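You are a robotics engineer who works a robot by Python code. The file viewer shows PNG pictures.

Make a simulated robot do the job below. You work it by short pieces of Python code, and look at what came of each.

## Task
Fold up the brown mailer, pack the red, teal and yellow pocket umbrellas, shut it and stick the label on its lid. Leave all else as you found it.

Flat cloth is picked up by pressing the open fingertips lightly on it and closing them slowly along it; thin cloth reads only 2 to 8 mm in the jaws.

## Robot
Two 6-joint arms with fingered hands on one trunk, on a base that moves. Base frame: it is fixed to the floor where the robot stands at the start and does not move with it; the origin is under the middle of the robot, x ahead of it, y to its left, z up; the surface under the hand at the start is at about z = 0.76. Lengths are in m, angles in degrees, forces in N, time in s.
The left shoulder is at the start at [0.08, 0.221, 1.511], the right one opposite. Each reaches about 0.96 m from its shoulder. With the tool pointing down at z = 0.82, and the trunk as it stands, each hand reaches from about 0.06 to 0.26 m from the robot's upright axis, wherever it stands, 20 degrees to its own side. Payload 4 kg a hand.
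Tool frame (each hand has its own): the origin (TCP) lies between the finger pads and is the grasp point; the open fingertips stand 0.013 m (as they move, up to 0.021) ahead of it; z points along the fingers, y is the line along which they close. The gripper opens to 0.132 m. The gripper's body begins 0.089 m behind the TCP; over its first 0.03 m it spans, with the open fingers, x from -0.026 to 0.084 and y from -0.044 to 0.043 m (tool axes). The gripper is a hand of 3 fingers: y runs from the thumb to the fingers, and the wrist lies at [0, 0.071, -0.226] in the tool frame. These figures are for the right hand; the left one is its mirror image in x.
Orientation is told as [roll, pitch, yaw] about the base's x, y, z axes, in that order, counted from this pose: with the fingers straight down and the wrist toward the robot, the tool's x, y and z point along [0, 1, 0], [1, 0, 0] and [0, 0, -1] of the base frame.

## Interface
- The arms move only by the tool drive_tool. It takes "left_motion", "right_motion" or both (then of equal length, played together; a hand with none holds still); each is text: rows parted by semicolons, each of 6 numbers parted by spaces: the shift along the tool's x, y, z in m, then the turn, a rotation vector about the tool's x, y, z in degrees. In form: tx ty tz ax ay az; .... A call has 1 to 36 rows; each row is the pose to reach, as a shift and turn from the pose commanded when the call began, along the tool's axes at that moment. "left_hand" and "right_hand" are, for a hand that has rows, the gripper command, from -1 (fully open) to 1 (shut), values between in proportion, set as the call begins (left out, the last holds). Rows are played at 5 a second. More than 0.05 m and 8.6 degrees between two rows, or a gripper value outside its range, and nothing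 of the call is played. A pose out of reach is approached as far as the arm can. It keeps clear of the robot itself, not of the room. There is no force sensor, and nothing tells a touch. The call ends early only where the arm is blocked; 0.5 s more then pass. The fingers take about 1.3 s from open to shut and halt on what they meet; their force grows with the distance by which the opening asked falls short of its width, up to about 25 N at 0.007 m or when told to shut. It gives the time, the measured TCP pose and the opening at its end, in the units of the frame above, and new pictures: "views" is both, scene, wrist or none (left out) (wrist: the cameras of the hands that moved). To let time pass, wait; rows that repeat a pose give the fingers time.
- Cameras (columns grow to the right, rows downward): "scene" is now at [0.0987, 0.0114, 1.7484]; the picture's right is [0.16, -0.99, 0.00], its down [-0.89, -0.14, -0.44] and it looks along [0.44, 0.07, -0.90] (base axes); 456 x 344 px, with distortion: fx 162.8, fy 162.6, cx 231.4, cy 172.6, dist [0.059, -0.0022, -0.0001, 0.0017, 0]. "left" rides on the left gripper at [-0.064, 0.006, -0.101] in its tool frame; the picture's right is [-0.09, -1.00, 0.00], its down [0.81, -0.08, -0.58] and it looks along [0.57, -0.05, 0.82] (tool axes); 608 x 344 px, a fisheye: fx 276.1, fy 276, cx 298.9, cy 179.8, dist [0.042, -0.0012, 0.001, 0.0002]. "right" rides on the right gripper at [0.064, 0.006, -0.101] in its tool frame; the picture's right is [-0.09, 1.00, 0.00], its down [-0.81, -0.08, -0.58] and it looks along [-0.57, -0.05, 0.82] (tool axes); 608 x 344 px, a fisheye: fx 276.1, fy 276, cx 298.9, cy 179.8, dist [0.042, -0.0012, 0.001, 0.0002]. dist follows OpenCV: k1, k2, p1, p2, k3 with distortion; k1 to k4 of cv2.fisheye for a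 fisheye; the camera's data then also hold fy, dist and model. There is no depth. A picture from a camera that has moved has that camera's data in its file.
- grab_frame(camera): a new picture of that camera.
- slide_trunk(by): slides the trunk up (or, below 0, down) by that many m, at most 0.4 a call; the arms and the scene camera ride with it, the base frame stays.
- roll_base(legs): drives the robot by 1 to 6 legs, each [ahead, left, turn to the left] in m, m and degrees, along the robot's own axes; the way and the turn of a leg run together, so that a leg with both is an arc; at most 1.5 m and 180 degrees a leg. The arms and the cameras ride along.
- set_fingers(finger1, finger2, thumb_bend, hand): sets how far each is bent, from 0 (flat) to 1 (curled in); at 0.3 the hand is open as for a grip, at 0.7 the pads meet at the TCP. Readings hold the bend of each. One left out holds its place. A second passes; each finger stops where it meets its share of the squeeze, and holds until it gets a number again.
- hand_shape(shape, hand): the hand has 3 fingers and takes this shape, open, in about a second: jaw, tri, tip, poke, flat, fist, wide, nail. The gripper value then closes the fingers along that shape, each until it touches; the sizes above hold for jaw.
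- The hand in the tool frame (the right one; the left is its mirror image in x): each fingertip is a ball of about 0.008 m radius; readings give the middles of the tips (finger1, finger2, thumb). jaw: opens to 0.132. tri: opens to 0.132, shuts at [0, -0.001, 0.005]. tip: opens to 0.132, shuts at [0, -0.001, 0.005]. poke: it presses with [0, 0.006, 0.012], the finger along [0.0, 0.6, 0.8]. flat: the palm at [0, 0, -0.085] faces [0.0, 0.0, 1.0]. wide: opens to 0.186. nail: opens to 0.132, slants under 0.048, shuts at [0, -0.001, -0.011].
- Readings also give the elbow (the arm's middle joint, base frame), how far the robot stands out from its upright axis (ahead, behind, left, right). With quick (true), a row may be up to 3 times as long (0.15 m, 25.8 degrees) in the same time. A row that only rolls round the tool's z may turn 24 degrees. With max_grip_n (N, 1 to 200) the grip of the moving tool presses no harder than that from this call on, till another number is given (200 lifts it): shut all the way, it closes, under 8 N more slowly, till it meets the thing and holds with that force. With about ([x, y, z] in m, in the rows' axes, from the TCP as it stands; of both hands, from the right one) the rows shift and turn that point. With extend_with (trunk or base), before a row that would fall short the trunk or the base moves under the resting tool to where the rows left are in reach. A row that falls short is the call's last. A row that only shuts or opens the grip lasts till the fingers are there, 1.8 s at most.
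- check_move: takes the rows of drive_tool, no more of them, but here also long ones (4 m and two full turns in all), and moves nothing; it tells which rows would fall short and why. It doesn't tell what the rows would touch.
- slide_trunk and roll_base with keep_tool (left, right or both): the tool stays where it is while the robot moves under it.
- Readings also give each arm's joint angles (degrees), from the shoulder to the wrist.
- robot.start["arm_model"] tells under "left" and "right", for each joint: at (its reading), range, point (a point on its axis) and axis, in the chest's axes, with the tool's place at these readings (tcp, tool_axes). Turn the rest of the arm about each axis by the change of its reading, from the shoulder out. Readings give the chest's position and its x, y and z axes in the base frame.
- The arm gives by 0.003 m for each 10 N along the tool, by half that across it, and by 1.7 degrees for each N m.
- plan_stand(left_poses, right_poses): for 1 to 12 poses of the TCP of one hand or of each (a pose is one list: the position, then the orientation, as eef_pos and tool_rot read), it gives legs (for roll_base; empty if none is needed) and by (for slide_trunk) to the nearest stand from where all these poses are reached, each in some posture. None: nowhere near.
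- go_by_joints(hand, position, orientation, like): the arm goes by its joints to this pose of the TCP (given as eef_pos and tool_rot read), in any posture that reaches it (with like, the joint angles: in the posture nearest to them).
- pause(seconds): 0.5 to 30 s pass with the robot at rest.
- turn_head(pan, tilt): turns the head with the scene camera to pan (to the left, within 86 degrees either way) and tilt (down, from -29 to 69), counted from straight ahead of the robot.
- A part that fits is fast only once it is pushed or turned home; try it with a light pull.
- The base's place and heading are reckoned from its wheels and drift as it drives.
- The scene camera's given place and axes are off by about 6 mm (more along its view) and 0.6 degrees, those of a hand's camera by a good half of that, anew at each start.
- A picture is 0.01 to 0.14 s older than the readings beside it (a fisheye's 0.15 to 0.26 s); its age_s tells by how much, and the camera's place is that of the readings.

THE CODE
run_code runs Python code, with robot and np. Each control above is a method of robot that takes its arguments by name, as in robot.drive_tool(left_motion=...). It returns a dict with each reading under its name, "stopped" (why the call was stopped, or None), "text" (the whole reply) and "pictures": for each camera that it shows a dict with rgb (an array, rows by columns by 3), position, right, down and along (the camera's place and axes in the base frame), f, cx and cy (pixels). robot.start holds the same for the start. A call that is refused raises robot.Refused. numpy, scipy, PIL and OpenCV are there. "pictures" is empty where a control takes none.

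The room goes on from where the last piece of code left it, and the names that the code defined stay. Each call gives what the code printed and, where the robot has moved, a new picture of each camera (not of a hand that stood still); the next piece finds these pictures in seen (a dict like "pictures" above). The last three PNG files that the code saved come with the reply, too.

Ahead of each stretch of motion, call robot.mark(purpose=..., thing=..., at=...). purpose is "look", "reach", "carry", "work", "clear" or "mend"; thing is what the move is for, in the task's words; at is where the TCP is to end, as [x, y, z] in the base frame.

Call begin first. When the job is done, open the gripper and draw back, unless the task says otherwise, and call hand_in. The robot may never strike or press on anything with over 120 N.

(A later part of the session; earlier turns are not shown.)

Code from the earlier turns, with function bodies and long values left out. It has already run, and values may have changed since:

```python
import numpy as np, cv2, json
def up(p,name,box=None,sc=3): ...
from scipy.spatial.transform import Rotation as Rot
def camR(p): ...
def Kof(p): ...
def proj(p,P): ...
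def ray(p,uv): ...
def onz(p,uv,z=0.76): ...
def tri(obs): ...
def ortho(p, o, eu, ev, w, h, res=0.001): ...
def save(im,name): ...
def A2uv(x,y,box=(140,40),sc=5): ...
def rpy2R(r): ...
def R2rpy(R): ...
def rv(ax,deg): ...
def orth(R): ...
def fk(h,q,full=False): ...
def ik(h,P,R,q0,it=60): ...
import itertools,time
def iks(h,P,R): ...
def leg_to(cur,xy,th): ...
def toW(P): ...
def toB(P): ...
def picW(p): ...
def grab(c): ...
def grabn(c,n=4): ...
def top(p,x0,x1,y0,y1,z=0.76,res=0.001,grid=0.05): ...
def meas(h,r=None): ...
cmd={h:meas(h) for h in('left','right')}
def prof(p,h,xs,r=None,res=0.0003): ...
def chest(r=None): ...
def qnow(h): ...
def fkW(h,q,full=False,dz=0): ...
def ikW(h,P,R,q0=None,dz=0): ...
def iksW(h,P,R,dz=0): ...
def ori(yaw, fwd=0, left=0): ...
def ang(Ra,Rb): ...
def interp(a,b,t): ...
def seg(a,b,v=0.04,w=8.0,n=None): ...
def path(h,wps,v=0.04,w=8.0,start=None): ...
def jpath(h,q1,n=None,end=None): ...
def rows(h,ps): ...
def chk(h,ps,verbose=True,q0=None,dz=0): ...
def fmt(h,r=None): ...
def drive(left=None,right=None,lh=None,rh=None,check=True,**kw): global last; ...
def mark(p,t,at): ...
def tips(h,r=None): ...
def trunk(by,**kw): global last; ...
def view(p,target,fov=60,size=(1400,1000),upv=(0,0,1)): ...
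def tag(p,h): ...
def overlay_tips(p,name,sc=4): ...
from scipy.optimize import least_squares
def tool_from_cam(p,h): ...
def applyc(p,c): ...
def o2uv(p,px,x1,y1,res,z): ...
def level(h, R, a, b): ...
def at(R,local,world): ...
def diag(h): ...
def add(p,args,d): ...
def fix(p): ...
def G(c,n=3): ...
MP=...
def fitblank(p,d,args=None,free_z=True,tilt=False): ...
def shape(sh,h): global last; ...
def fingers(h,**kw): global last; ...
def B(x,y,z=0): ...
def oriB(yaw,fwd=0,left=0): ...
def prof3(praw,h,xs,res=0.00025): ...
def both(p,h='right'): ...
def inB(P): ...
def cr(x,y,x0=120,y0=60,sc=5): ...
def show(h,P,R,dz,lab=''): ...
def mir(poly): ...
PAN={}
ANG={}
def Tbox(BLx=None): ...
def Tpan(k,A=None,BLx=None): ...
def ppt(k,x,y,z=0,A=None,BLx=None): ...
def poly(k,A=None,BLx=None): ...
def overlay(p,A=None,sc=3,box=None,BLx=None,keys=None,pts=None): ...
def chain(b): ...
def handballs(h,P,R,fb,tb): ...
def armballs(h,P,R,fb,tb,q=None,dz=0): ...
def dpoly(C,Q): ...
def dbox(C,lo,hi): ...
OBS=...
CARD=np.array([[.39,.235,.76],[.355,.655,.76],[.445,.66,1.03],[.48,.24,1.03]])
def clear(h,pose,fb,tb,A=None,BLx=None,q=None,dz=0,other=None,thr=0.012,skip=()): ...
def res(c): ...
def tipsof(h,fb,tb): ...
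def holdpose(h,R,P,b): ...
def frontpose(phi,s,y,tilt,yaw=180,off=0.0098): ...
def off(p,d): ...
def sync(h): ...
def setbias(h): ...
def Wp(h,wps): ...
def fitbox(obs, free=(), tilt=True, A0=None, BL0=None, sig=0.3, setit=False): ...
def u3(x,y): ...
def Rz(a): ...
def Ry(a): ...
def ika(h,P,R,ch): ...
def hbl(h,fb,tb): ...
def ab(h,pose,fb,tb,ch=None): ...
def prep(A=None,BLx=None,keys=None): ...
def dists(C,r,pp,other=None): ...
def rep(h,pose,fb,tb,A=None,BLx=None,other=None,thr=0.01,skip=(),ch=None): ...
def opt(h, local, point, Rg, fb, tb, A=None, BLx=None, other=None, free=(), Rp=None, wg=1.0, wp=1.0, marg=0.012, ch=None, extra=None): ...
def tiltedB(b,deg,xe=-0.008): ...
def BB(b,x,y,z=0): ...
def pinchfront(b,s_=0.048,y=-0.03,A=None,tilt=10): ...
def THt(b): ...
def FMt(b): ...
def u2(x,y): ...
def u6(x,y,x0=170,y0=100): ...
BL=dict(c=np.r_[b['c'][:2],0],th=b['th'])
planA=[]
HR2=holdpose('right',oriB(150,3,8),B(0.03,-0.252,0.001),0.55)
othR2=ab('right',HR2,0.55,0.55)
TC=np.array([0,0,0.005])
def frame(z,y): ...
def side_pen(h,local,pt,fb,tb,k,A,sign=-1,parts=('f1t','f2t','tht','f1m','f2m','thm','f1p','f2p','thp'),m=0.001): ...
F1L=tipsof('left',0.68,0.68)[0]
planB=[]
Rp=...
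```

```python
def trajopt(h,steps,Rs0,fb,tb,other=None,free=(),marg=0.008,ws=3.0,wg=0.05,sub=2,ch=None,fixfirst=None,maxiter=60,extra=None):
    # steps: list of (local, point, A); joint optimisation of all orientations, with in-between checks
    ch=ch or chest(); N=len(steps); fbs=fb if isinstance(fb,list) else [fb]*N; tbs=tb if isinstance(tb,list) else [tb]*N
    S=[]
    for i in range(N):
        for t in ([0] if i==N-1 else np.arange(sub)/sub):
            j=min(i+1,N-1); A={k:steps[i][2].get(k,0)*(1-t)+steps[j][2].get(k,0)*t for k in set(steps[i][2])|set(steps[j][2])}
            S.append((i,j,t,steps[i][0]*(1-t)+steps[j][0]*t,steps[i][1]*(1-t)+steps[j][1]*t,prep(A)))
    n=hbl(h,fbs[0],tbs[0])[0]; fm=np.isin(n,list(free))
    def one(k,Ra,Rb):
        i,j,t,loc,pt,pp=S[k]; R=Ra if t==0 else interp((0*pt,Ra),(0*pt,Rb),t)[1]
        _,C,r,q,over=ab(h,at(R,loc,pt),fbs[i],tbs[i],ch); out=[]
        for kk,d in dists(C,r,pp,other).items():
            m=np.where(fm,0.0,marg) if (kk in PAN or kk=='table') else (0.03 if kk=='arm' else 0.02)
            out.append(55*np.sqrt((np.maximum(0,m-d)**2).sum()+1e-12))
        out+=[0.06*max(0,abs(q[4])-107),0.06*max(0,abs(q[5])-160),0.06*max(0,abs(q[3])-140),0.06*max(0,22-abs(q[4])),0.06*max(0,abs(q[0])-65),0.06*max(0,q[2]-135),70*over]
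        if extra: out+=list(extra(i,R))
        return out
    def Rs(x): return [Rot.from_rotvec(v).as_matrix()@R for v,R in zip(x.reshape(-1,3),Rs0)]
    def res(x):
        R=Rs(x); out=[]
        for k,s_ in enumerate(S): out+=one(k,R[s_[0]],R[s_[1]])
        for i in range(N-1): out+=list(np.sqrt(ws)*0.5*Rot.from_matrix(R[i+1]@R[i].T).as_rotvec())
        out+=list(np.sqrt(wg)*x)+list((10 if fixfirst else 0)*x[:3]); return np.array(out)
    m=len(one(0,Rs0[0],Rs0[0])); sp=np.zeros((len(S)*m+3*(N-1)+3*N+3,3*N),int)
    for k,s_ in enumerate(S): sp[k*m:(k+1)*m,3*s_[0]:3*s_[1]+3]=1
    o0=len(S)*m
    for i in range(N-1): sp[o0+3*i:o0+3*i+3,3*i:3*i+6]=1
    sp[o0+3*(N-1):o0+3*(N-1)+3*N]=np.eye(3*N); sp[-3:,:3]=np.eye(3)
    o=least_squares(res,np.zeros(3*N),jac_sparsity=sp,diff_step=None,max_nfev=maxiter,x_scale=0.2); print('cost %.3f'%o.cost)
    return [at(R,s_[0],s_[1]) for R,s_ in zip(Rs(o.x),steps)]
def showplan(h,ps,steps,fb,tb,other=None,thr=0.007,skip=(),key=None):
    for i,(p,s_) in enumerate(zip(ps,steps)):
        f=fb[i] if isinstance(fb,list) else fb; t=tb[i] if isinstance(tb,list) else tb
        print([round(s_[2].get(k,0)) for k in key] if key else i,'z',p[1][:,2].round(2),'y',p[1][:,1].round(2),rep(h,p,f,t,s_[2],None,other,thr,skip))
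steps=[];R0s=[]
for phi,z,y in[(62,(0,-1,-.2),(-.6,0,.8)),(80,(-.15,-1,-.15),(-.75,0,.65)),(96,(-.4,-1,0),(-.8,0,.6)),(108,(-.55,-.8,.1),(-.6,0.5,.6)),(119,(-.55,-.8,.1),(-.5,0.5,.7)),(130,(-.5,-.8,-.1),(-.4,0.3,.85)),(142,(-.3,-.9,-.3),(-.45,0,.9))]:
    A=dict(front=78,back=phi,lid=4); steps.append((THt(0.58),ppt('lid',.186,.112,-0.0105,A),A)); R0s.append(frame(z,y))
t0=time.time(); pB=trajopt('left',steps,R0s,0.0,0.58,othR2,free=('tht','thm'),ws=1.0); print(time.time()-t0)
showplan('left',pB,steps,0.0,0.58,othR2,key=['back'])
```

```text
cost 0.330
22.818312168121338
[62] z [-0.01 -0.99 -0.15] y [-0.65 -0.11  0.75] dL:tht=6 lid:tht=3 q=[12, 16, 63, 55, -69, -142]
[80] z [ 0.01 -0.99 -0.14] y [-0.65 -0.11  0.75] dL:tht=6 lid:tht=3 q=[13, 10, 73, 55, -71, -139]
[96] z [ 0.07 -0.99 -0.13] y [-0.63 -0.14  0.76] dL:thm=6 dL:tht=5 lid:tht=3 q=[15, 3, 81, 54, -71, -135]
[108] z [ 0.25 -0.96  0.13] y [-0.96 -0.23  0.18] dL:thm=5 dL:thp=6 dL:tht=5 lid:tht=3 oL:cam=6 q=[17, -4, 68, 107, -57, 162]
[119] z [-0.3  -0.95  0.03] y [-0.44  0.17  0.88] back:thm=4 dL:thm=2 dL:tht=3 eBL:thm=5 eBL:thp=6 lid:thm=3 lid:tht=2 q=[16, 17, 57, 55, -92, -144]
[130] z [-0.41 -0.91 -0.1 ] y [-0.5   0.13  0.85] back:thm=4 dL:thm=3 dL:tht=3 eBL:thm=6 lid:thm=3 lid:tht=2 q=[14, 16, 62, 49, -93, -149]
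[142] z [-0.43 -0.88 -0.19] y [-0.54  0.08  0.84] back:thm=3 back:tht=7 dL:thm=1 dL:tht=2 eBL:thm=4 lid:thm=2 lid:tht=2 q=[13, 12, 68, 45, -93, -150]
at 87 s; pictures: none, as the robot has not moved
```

```python
def stB(phi,lid=None,dl=None,s_=.158,y=.143):
    ld=np.clip((phi-44)/60,0,1); A=dict(front=78,back=phi,lid=12*ld if lid is None else lid,dL=5*ld if dl is None else dl); return (THt(0.58),ppt('dL',.086+s_,y,-0.0105,A),A)
RB=frame((-.15,-1,-.08),(-.55,0,.83))
for phi in(48,60,75,90,98,104,110,116,122,130,141):
    s_=stB(phi); p=at(RB,s_[0],s_[1]); print(phi,s_[1].round(3),rep('left',p,0.2,0.58,s_[2],None,othR2,0.009))
```

```text
48 [0.26  0.138 0.874] dL:tht=2 q=[13, 48, 12, 57, -74, -158] OVER 0.037
60 [0.231 0.141 0.897] dL:tht=2 q=[14, 35, 39, 54, -82, -147] OVER 0.002
75 [0.189 0.145 0.915] dL:tht=2 q=[16, 25, 60, 53, -90, -139]
90 [0.144 0.149 0.921] dL:tht=2 q=[18, 17, 73, 53, -94, -137]
98 [0.119 0.151 0.918] dL:thm=8 dL:tht=2 q=[19, 13, 78, 53, -96, -137]
104 [0.101 0.153 0.914] dL:thm=7 dL:tht=2 q=[20, 10, 80, 53, -97, -137]
110 [0.086 0.154 0.908] dL:thm=5 dL:tht=2 q=[21, 8, 82, 53, -97, -138]
116 [0.071 0.156 0.901] dL:thm=4 dL:tht=2 q=[21, 6, 83, 53, -98, -139]
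122 [0.057 0.157 0.892] dL:thm=2 dL:tht=2 q=[22, 4, 84, 53, -98, -140]
130 [0.04  0.158 0.878] dL:thm=0 dL:thp=6 dL:tht=2 q=[24, 2, 84, 52, -97, -143]
141 [0.02  0.16  0.855] dL:thm=-3 dL:thp=2 dL:tht=0 q=[25, 0, 83, 52, -96, -146]
at 87 s; pictures: none, as the robot has not moved
```

```python
keyB=[(stB(50,s_=.14,y=.13),frame((0.05,-1,-.25),(-.7,0,.7))),(stB(62,s_=.15,y=.136),frame((0.0,-1,-.2),(-.66,0,.75))),(stB(78,s_=.156,y=.14),frame((-.05,-1,-.15),(-.62,0,.78))),(stB(95),RB),(stB(110),frame((-.17,-1,-.12),(-.55,0,.83))),(stB(122),frame((-.2,-1,-.25),(-.55,0,.83))),(stB(132),frame((-.2,-1,-.35),(-.55,0,.83))),(stB(141),frame((-.2,-1,-.43),(-.55,0,.83)))]
pB=[at(R,s_[0],s_[1]) for s_,R in keyB]
showplan('left',pB,[k[0] for k in keyB],0.2,0.58,othR2,key=['back'])
s_=stB(88,lid=4,dl=0,s_=.108,y=.11); m1=at(planA[4][0][1],s_[0],s_[1]); s_=stB(68,lid=2,dl=0,s_=.122,y=.12); m2=at(planA[3][0][1],s_[0],s_[1])
pl=path('left',Wp('left',[m1,m2,pB[0]]),v=0.022,w=7)
c0=cmd['right']
w=[off(c0,[0,0,0.035])+(0.02,)]+Wp('right',[off(HR2,[0,0.02,0.04])+(0.04,),off(HR2,[0,0,0.012])+(0.02,),HR2+(0.006,)])
pr=path('right',w,w=7)
for p in pr[1:-2]: print(rep('right',p,0.55,0.55,dict(front=78,back=50),skip=('table',)))
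mark('reach','brown mailer',HR2[0])
drive(pl,[c0]*len(pl)+pr); diag('left'); diag('right')
l27=G('left'); r27=G('right'); A=keyB[0][0][2]
save(overlay(l27,A,sc=2),'a.png'); save(overlay(r27,A,sc=2),'b.png')
```

```text
[50] z [-0.04 -0.97 -0.24] y [-0.73 -0.14  0.67] dL:thp=3 dL:tht=3 lid:tht=6 q=[12, 22, 58, 52, -67, -147]
[62] z [-0.09 -0.98 -0.2 ] y [-0.68 -0.09  0.73] dL:tht=3 q=[13, 21, 64, 52, -76, -141]
[78] z [-0.14 -0.98 -0.15] y [-0.63 -0.03  0.77] dL:tht=2 q=[16, 17, 73, 52, -85, -137]
[95] z [-0.23 -0.97 -0.08] y [-0.55  0.06  0.83] dL:tht=2 q=[18, 14, 76, 53, -95, -137]
[110] z [-0.25 -0.96 -0.12] y [-0.55  0.04  0.83] dL:thm=6 dL:tht=2 q=[20, 8, 83, 51, -98, -138]
[122] z [-0.27 -0.93 -0.24] y [-0.58 -0.04  0.81] dL:thm=5 dL:tht=2 q=[20, 4, 91, 45, -98, -140]
[132] z [-0.27 -0.91 -0.32] y [-0.6  -0.11  0.79] dL:thm=4 dL:tht=2 q=[19, -1, 95, 41, -96, -142]
[141] z [-0.26 -0.88 -0.39] y [-0.62 -0.15  0.77] dL:thm=3 dL:tht=2 q=[19, -4, 98, 38, -94, -145]
 q=[-31, -6, 101, -29, -69, -105]
 q=[-27, -8, 103, -28, -68, -109]
 q=[-22, -9, 105, -26, -67, -114]
 q=[-17, -10, 106, -24, -66, -120]
 q=[-12, -11, 107, -22, -64, -125]
 q=[-6, -12, 108, -20, -63, -131]
 q=[-1, -12, 108, -18, -62, -137]
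 q=[1, -12, 105, -17, -59, -138]
iR:f1t=4 iR:f2t=7 iR:tht=3 sR:f2t=8 q=[3, -12, 103, -16, -56, -139]
left P=[0.2226 0.1288 0.8868] dP=[-1.5  1.1  2.5] dR=0.3 gap=0.0997 bend=[0.2, 0.2, 0.58] q=[  12.   22.   60.   52.  -68. -146.]
right P=[ 0.0605 -0.236   0.779 ] dP=[-0.8  1.3 11.7] dR=0.5 gap=0.0380 bend=[0.58, 0.58, 0.59] q=[   4.  -13.  104.  -16.  -55. -140.]
left cmd [0.2241 0.1278 0.8843] read [-1.5  1.1  2.5] cam [-1.2  1.5 -0.5] fk [-3.5  0.5  3.2] tips [[-0.0121, 0.0845, 0.0], [0.0122, 0.0844, 0.0001], [-0.0001, -0.0292, 0.004]] chest [-0.3915  0.0073  1.41  ]
right cmd [ 0.0613 -0.2373  0.7673] read [-0.8  1.3 11.7] cam [-0.2  1.3 12.4] fk [-3.7  0.  12.2] tips [[0.0119, 0.0279, 0.0045], [-0.0122, 0.0286, 0.0058], [0.0004, -0.0269, 0.0043]] chest [-0.3915  0.0073  1.41  ]
at 92 s; pictures: scene, right, left, a.png, b.png
```

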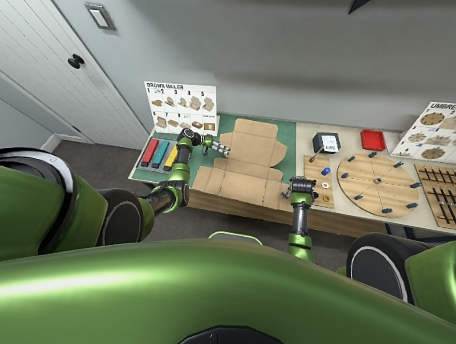

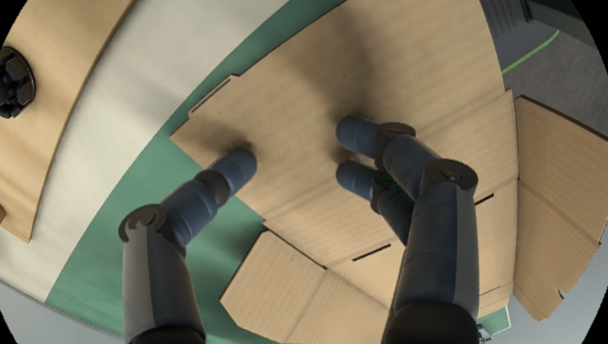

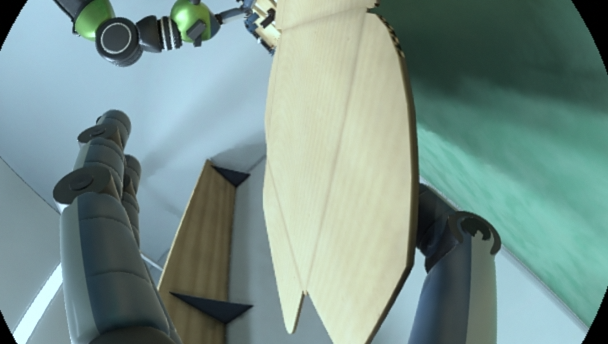

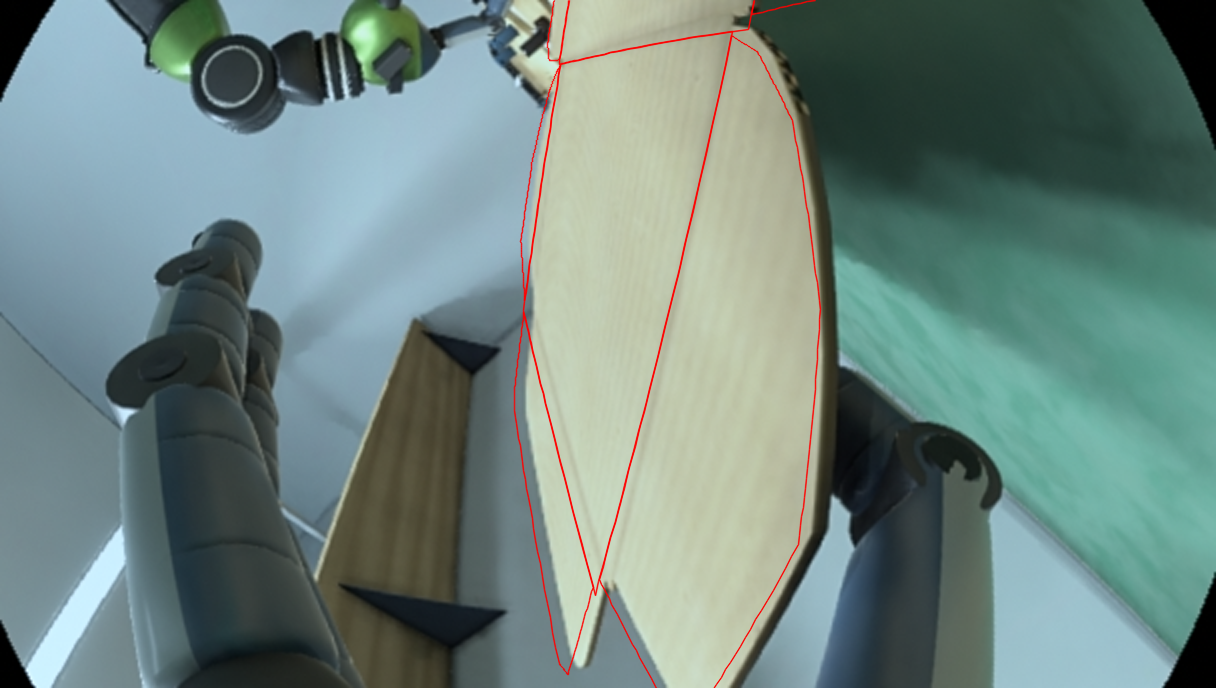

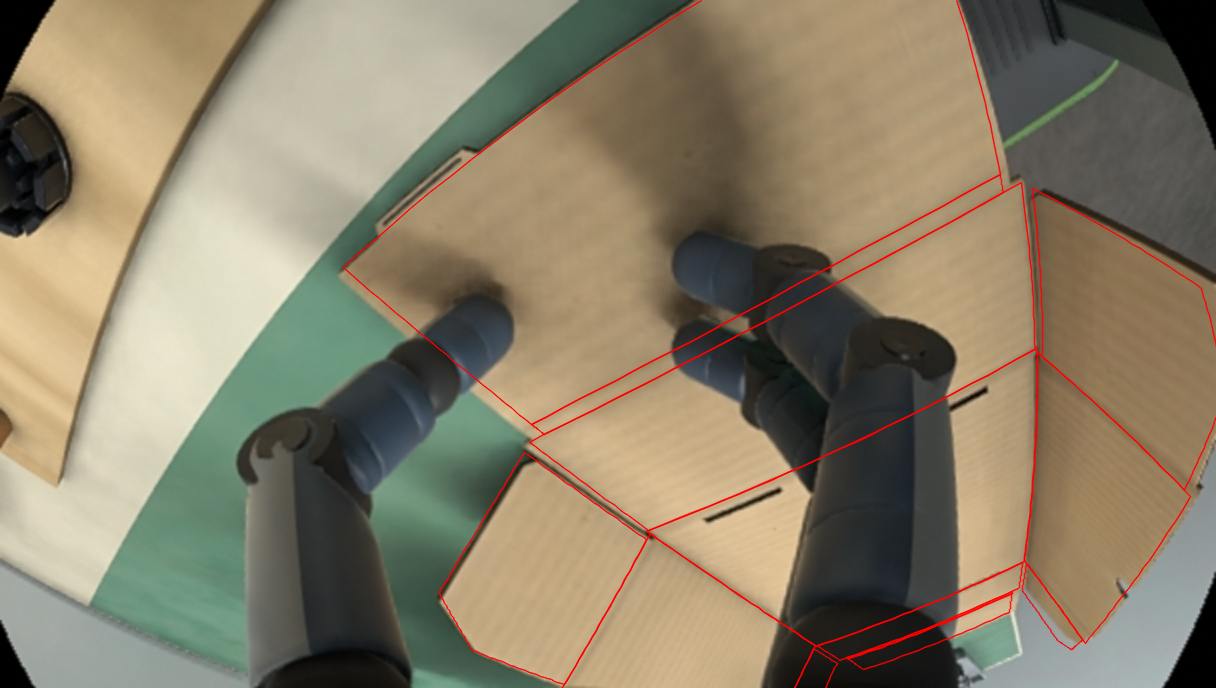

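```python
pl=path('left',Wp('left',pB[1:6]),v=0.02,w=6)
mark('work','brown mailer',pl[-1][0])
drive(pl); diag('left')
l28=G('left'); r28=G('right'); A=keyB[5][0][2]
save(overlay(l28,A,sc=2),'a.png'); save(overlay(r28,A,sc=2),'b.png')
```

```text
left P=[0.0403 0.1602 0.9168] dP=[-2.7 -0.3  0.6] dR=0.5 gap=0.0996 bend=[0.2, 0.2, 0.58] q=[  20.    3.   92.   46.  -98. -140.]
left cmd [0.0431 0.1605 0.9162] read [-2.7 -0.3  0.6] cam [-2.7  0.  -2.2] fk [-5.  -0.   1.2] tips [[-0.0121, 0.0845, 0.0], [0.0122, 0.0844, 0.0001], [-0.0001, -0.0292, 0.004]] chest [-0.3921  0.0073  1.4099]
at 95 s; pictures: scene, left, a.png, b.png
```

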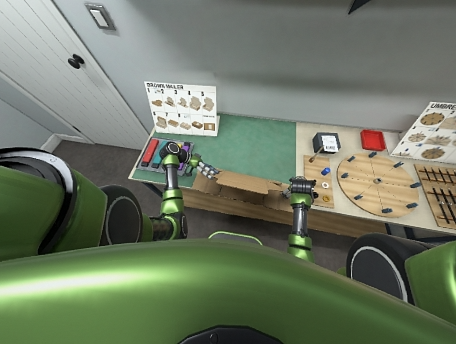

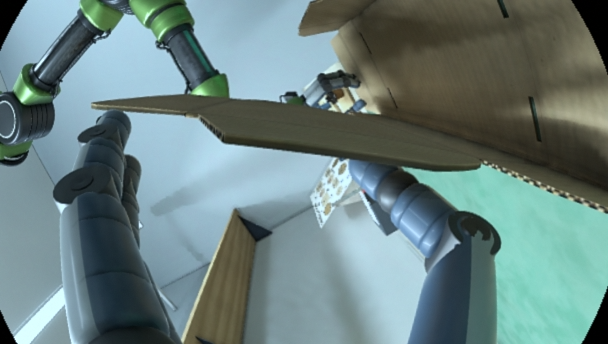

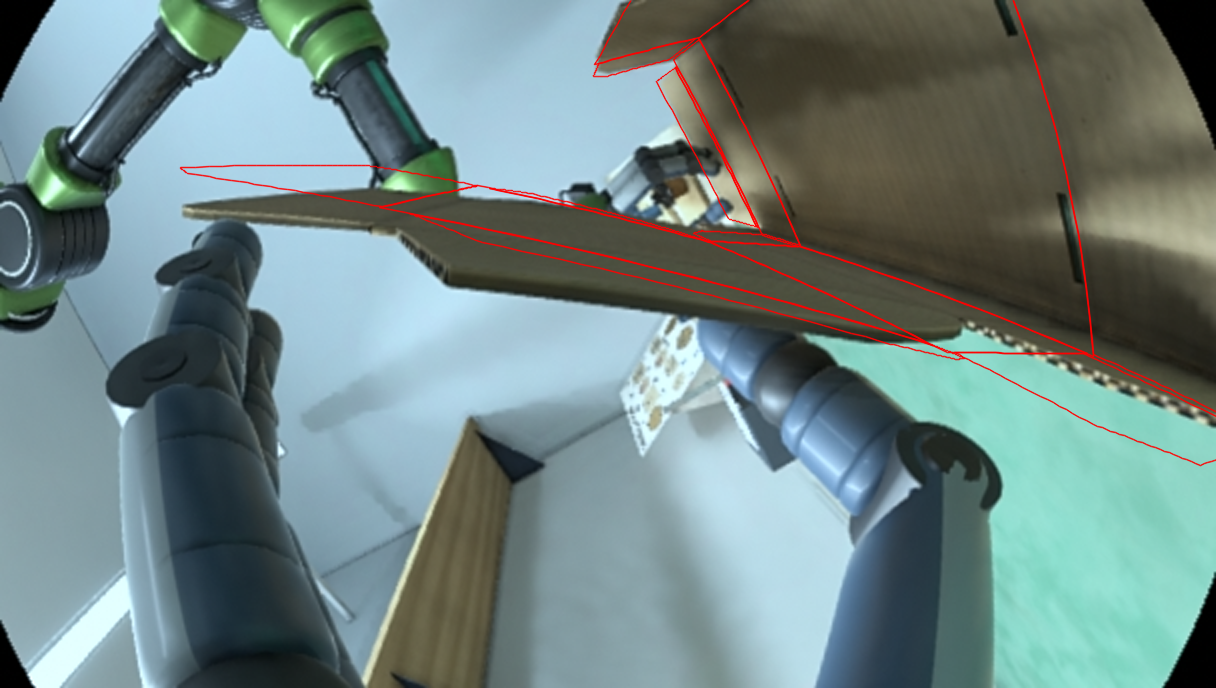

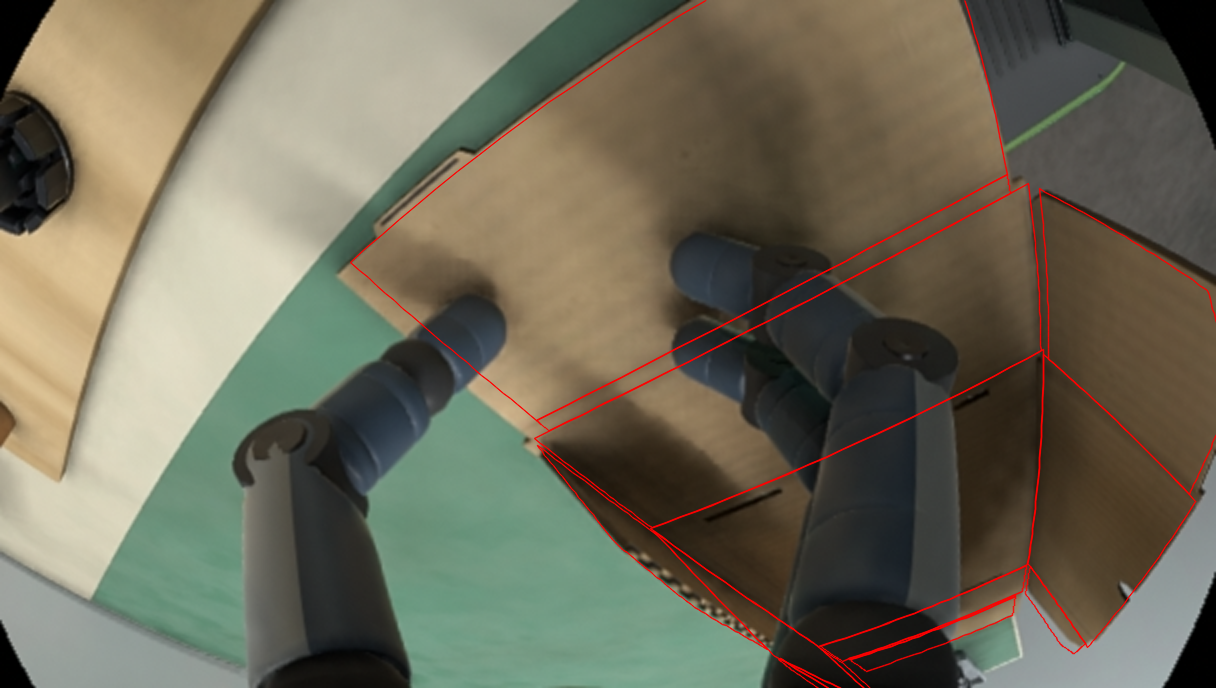

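```python
pl=path('left',Wp('left',pB[6:]),v=0.012,w=6)
mark('work','brown mailer',pl[-1][0])
drive(pl); diag('left')
l29=G('left'); A=dict(front=78,back=142,lid=6)
save(overlay(l29,A,sc=2),'a.png')
```

```text
left P=[0.0038 0.1608 0.8805] dP=[-0.9  0.4  1.7] dR=0.6 gap=0.0985 bend=[0.2, 0.2, 0.58] q=[  20.   -5.   99.   38.  -94. -145.]
left cmd [0.0047 0.1603 0.8788] read [-0.9  0.4  1.7] cam [-1.5 -0.6 -0.3] fk [-4.  -0.8  2.1] tips [[-0.0121, 0.0845, 0.0], [0.0122, 0.0844, 0.0001], [-0.0003, -0.0275, 0.0042]] chest [-0.3918  0.0069  1.4101]
at 97 s; pictures: scene, left, a.png
```

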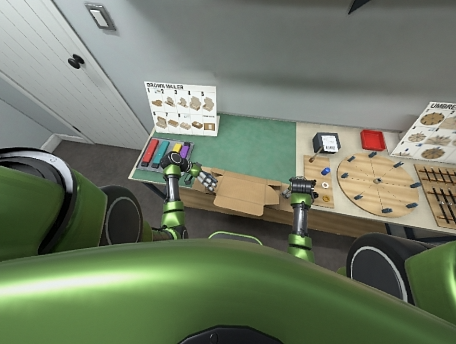

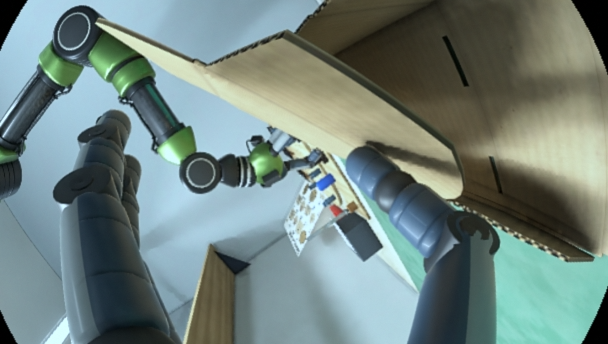

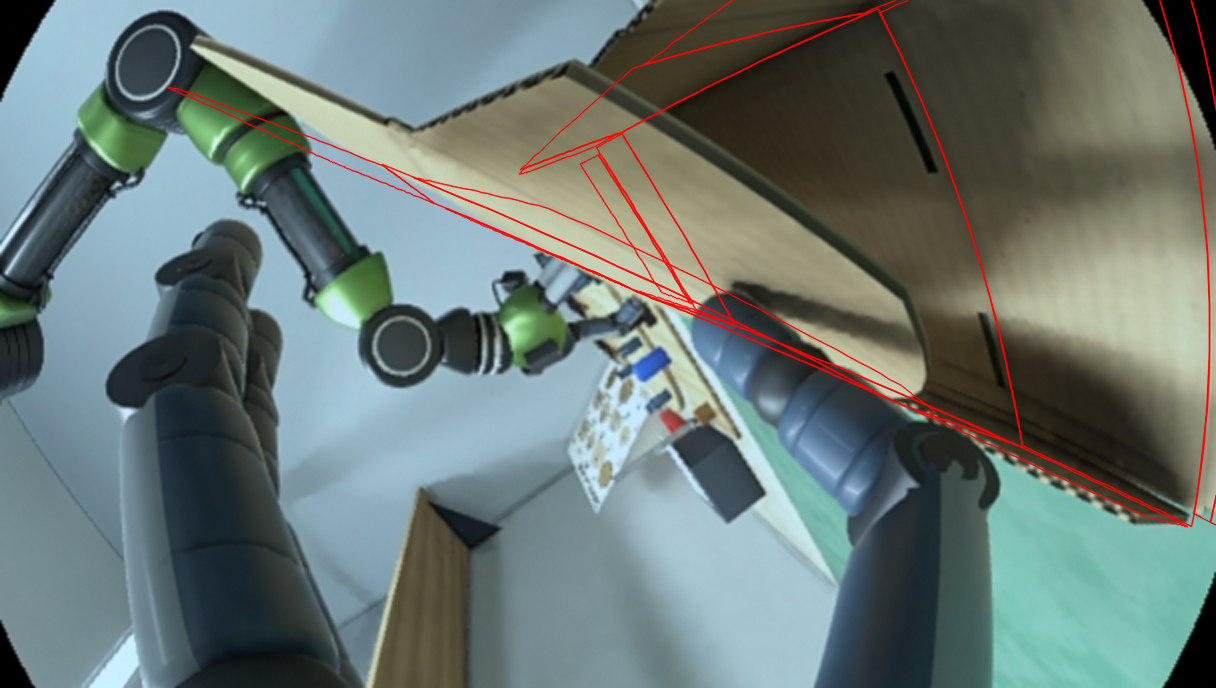

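```python
last=robot.pause(seconds=2.5)
s_=stB(72,lid=0,dl=0,s_=.15,y=.15); e1=at(keyB[2][1],s_[0],s_[1])
e2=at(keyB[2][1],THt(0.58),ppt('dL',.086+.11,.215,-0.022,dict(back=74)))
print(rep('left',e2,0.2,0.58,dict(front=78,back=80)))
pl=path('left',Wp('left',[pB[5],pB[3],e1,e2]),v=0.028,w=7)
mark('clear','brown mailer',pl[-1][0])
drive(pl); diag('left')
l30=G('left'); r30=G('right'); A=dict(front=78,back=80)
save(overlay(l30,A,sc=2),'a.png'); save(overlay(r30,A,sc=2),'b.png')
```

```text
q=[22, 29, 45, 53, -81, -154]
left P=[0.1881 0.2191 0.8874] dP=[-0.9 -0.4  2.5] dR=0.5 gap=0.0993 bend=[0.2, 0.2, 0.58] q=[  23.   28.   47.   54.  -82. -154.]
left cmd [0.189  0.2195 0.8849] read [-0.9 -0.4  2.5] cam [-0.5  0.4 -0.2] fk [-2.7 -0.3  2.6] tips [[-0.0121, 0.0845, 0.0], [0.0122, 0.0844, 0.0001], [0.0005, -0.0286, 0.0039]] chest [-0.3912  0.0067  1.4095]
at 103 s; pictures: scene, left, a.png, b.png
```

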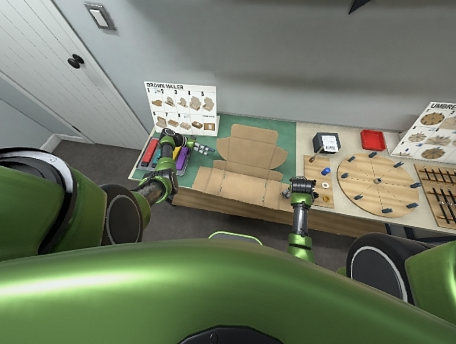

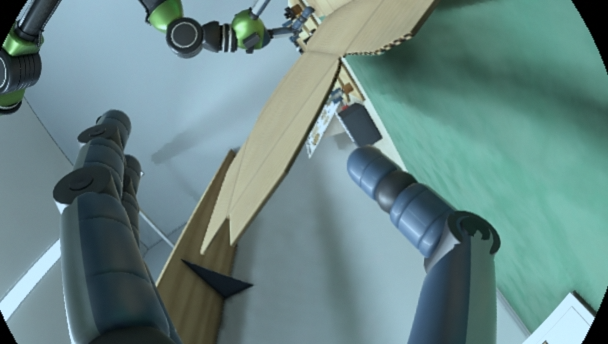

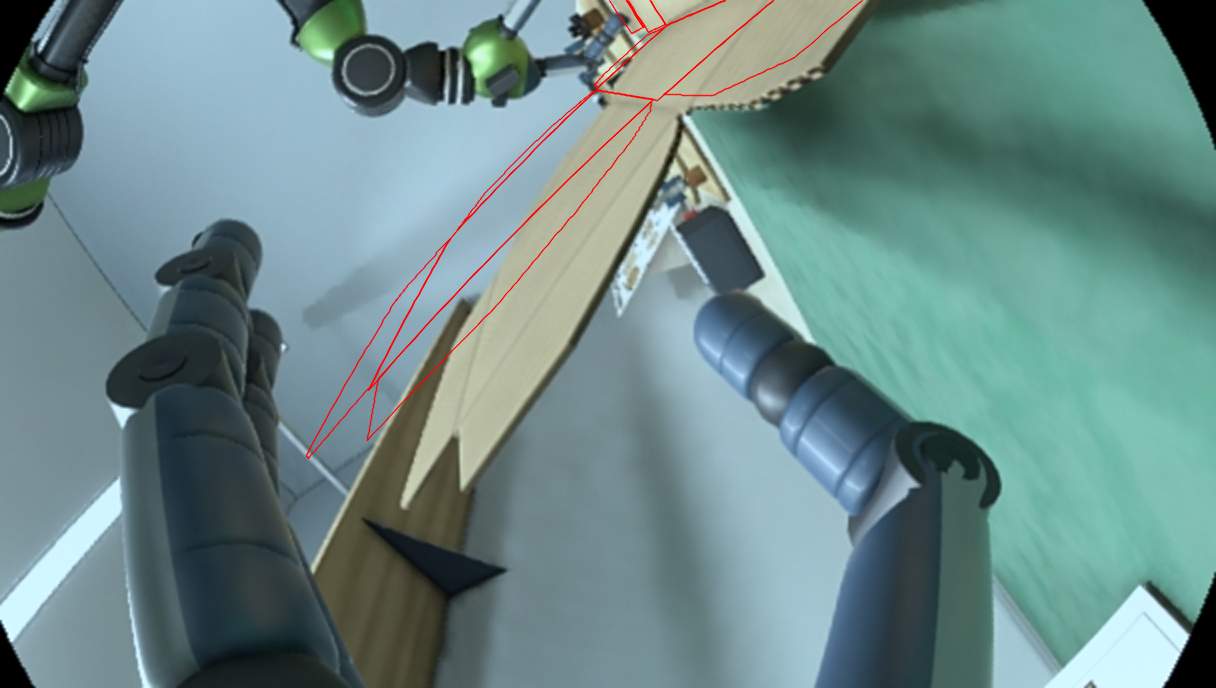

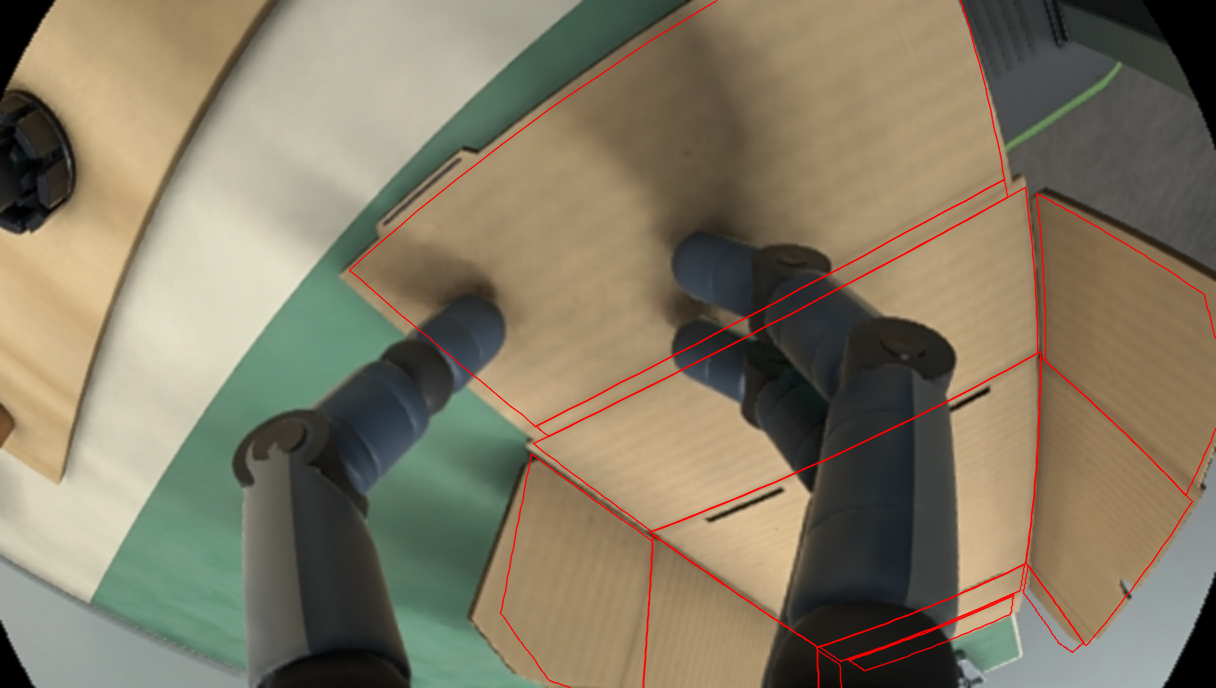

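```python
import inspect
print(ANG,BL)
print(PAN)
print(MP)
print(OBS,CARD)
pS=G('scene');pL=G('left');pR=G('right')
A=dict(ANG);A['back']=68
save(overlay(pS,A,2),'s.png');save(overlay(pL,A,2),'l.png');save(overlay(pR,A,2),'r.png')
```

```text
{'front': 78} {'c': array([0.04962126, 0.01315881, 0.        ]), 'th': np.float64(-4.984439688199964)}
{'base': (None, None, None, [(-0.086, -0.131), (0.086, -0.131), (0.086, 0.131), (-0.086, 0.131)]), 'front': ('base', (-0.086, 0), (0, 1, 0), [(-0.086, -0.128), (-0.086, 0.128), (-0.163, 0.128), (-0.163, -0.128)]), 'back': ('base', (0.086, 0), (0, -1, 0), [(0.086, -0.128), (0.086, 0.128), (0.163, 0.128), (0.163, -0.128)]), 'lid': ('back', (0.163, 0), (0, -1, 0), [(0.163, -0.1205), (0.163, 0.1205), (0.329, 0.1205), (0.329, -0.1205)]), 'tuck': ('lid', (0.329, 0), (0, -1, 0), [(0.329, -0.117), (0.329, 0.117), (0.388, 0.116), (0.4, 0.103), (0.4, -0.103), (0.388, -0.116)]), 'eBL': ('back', (0, 0.128), (1, 0, 0), [(0.089, 0.128), (0.089, 0.207), (0.1435, 0.207), (0.158, 0.182), (0.16, 0.128)]), 'eFL': ('front', (0, 0.128), (1, 0, 0), [(-0.089, 0.128), (-0.089, 0.207), (-0.1435, 0.207), (-0.158, 0.182), (-0.16, 0.128)]), 'oL': ('base', (0, 0.131), (1, 0, 0), [(-0.085, 0.131), (0.085, 0.131), (0.085, 0.208), (-0.085, 0.208)]), 'sL': ('oL', (0, 0.208), (1, 0, 0), [(-0.0785, 0.208), (0.0785, 0.208), (0.0785, 0.2145), (-0.0785, 0.2145)]), 'iL': ('sL', (0, 0.2145), (1, 0, 0), [(-0.0785, 0.2145), (0.0785, 0.2145), (0.0785, 0.291), (-0.0785, 0.291)]), 'dL': ('lid', (0, 0.1205), (1, 0, 0), [(0.164, 0.1205), (0.168, 0.134), (0.18, 0.152), (0.205, 0.173), (0.2355, 0.188), (0.2974, 0.1875), (0.321, 0.1205)]), 'eBR': ('back', (0, -0.128), (-1, 0, 0), [(0.089, -0.128), (0.089, -0.207), (0.1435, -0.207), (0.158, -0.182), (0.16, -0.128)]), 'eFR': ('front',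 (0, -0.128), (-1, 0, 0), [(-0.089, -0.128), (-0.089, -0.207), (-0.1435, -0.207), (-0.158, -0.182), (-0.16, -0.128)]), 'oR': ('base', (0, -0.131), (-1, 0, 0), [(-0.085, -0.131), (0.085, -0.131), (0.085, -0.208), (-0.085, -0.208)]), 'sR': ('oR', (0, -0.208), (-1, 0, 0), [(-0.0785, -0.208), (0.0785, -0.208), (0.0785, -0.2145), (-0.0785, -0.2145)]), 'iR': ('sR', (0, -0.2145), (-1, 0, 0), [(-0.0785, -0.2145), (0.0785, -0.2145), (0.0785, -0.291), (-0.0785, -0.291)]), 'dR': ('lid', (0, -0.1205), (-1, 0, 0), [(0.164, -0.1205), (0.168, -0.134), (0.18, -0.152), (0.205, -0.173), (0.2355, -0.188), (0.2974, -0.1875), (0.321, -0.1205)])}
{'sBLr': (0.062, 0.1244), 'sBLf': (0.0277, 0.1244), 'sFLr': (-0.0277, 0.1244), 'sFLf': (-0.062, 0.1244), 'slitBL': (0.086, 0.128), 'slitFL': (-0.086, 0.128), 'dL0': (0.164, 0.1205), 'dLf': (0.2355, 0.1885), 'dLr': (0.2974, 0.1875), 'iLr': (0.0785, 0.291), 'iLf': (-0.0785, 0.291), 'tL': (0.3283, 0.118), 'eBLc': (0.1435, 0.207), 'eFLc': (-0.1435, 0.207), 'eBLo': (0.089, 0.207), 'sBRr': (0.062, -0.1244), 'sBRf': (0.0277, -0.1244), 'sFRr': (-0.0277, -0.1244), 'sFRf': (-0.062, -0.1244), 'slitBR': (0.086, -0.128), 'slitFR': (-0.086, -0.128), 'dR0': (0.164, -0.1205), 'dRf': (0.2355, -0.1885), 'dRr': (0.2974, -0.1875), 'iRr': (0.0785, -0.291), 'iRf': (-0.0785, -0.291), 'tR': (0.3283, -0.118), 'eBRc': (0.1435, -0.207), 'eFRc': (-0.1435, -0.207), 'eBRo': (0.089, -0.207), 'notch': (-0.1517, 0)}
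{'shaft': ([0.272, -0.376, 0.76], [0.286, -0.362, 0.95]), 'board': ([0, -0.49, 0.76], [0.335, -0.332, 0.774]), 'parts': ([0.02, -0.47, 0.76], [0.3, -0.355, 0.835]), 'disp': ([0.33, -0.52, 0.76], [0.5, -0.385, 0.87]), 'tray': ([0.06, 0.37, 0.76], [0.315, 0.665, 0.815]), 'table': ([-0.008, -1.5, 0.725], [0.6, 0.68, 0.7605]), 'wall': ([0.6, -2, 0], [0.7, 2, 2]), 'shelf': ([0.33, -2, 1.38], [0.6, 0.7, 1.5])} [[0.39  0.235 0.76 ]
 [0.355 0.655 0.76 ]
 [0.445 0.66  1.03 ]
 [0.48  0.24  1.03 ]]
at 103 s; pictures: s.png, l.png, r.png
```

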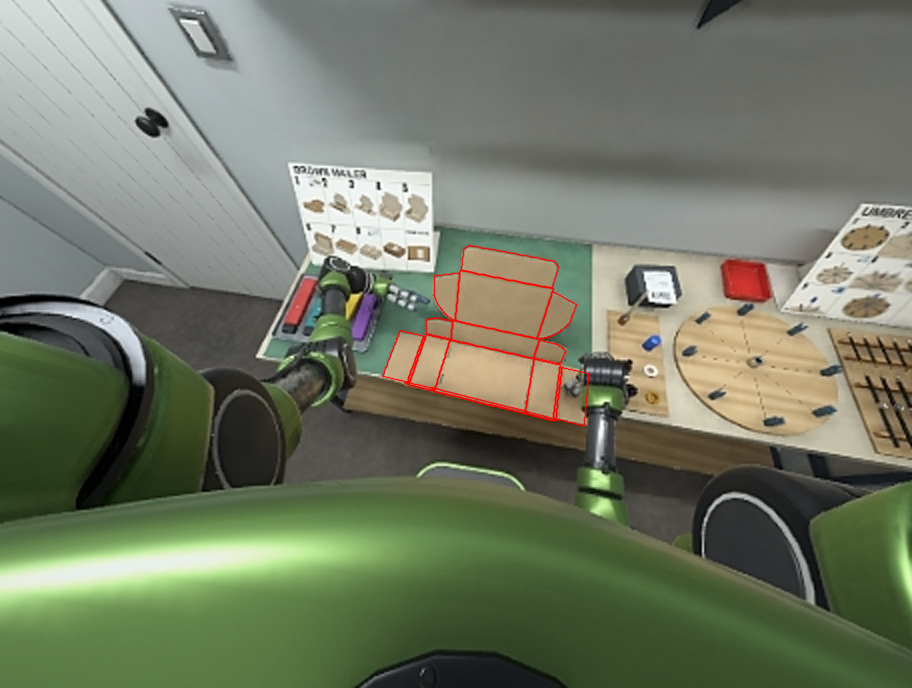

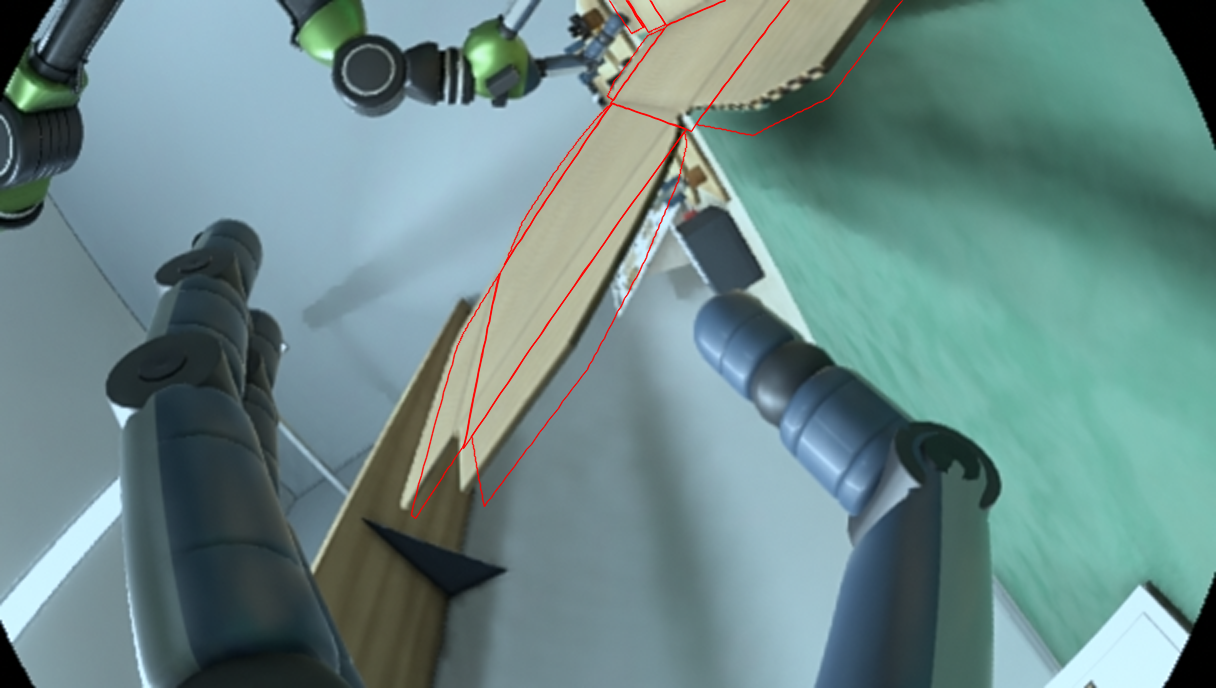

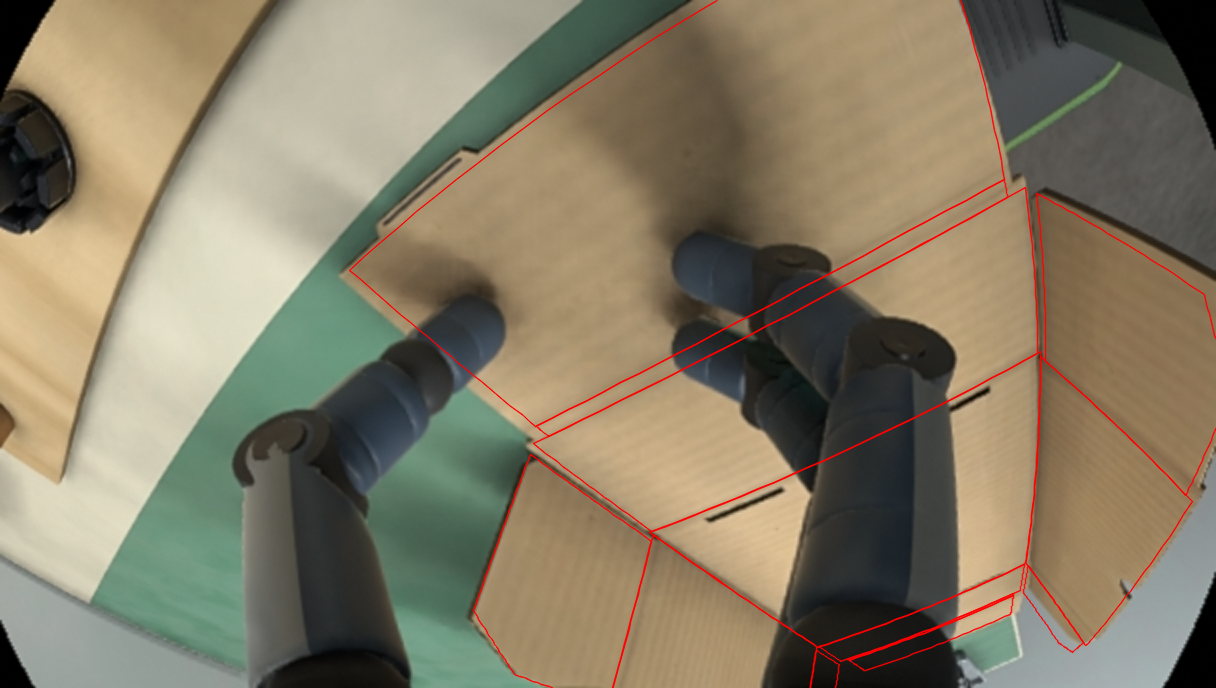

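```python
A=dict(ANG);A['back']=70
save(overlay(pL,A,3,box=(180,0,480,280)),'l.png');save(overlay(pR,A,3,box=(220,80,608,344)),'r.png');save(overlay(pS,A,6,box=(180,110,320,220)),'s.png')
```

```text
at 103 s; pictures: l.png, r.png, s.png
```

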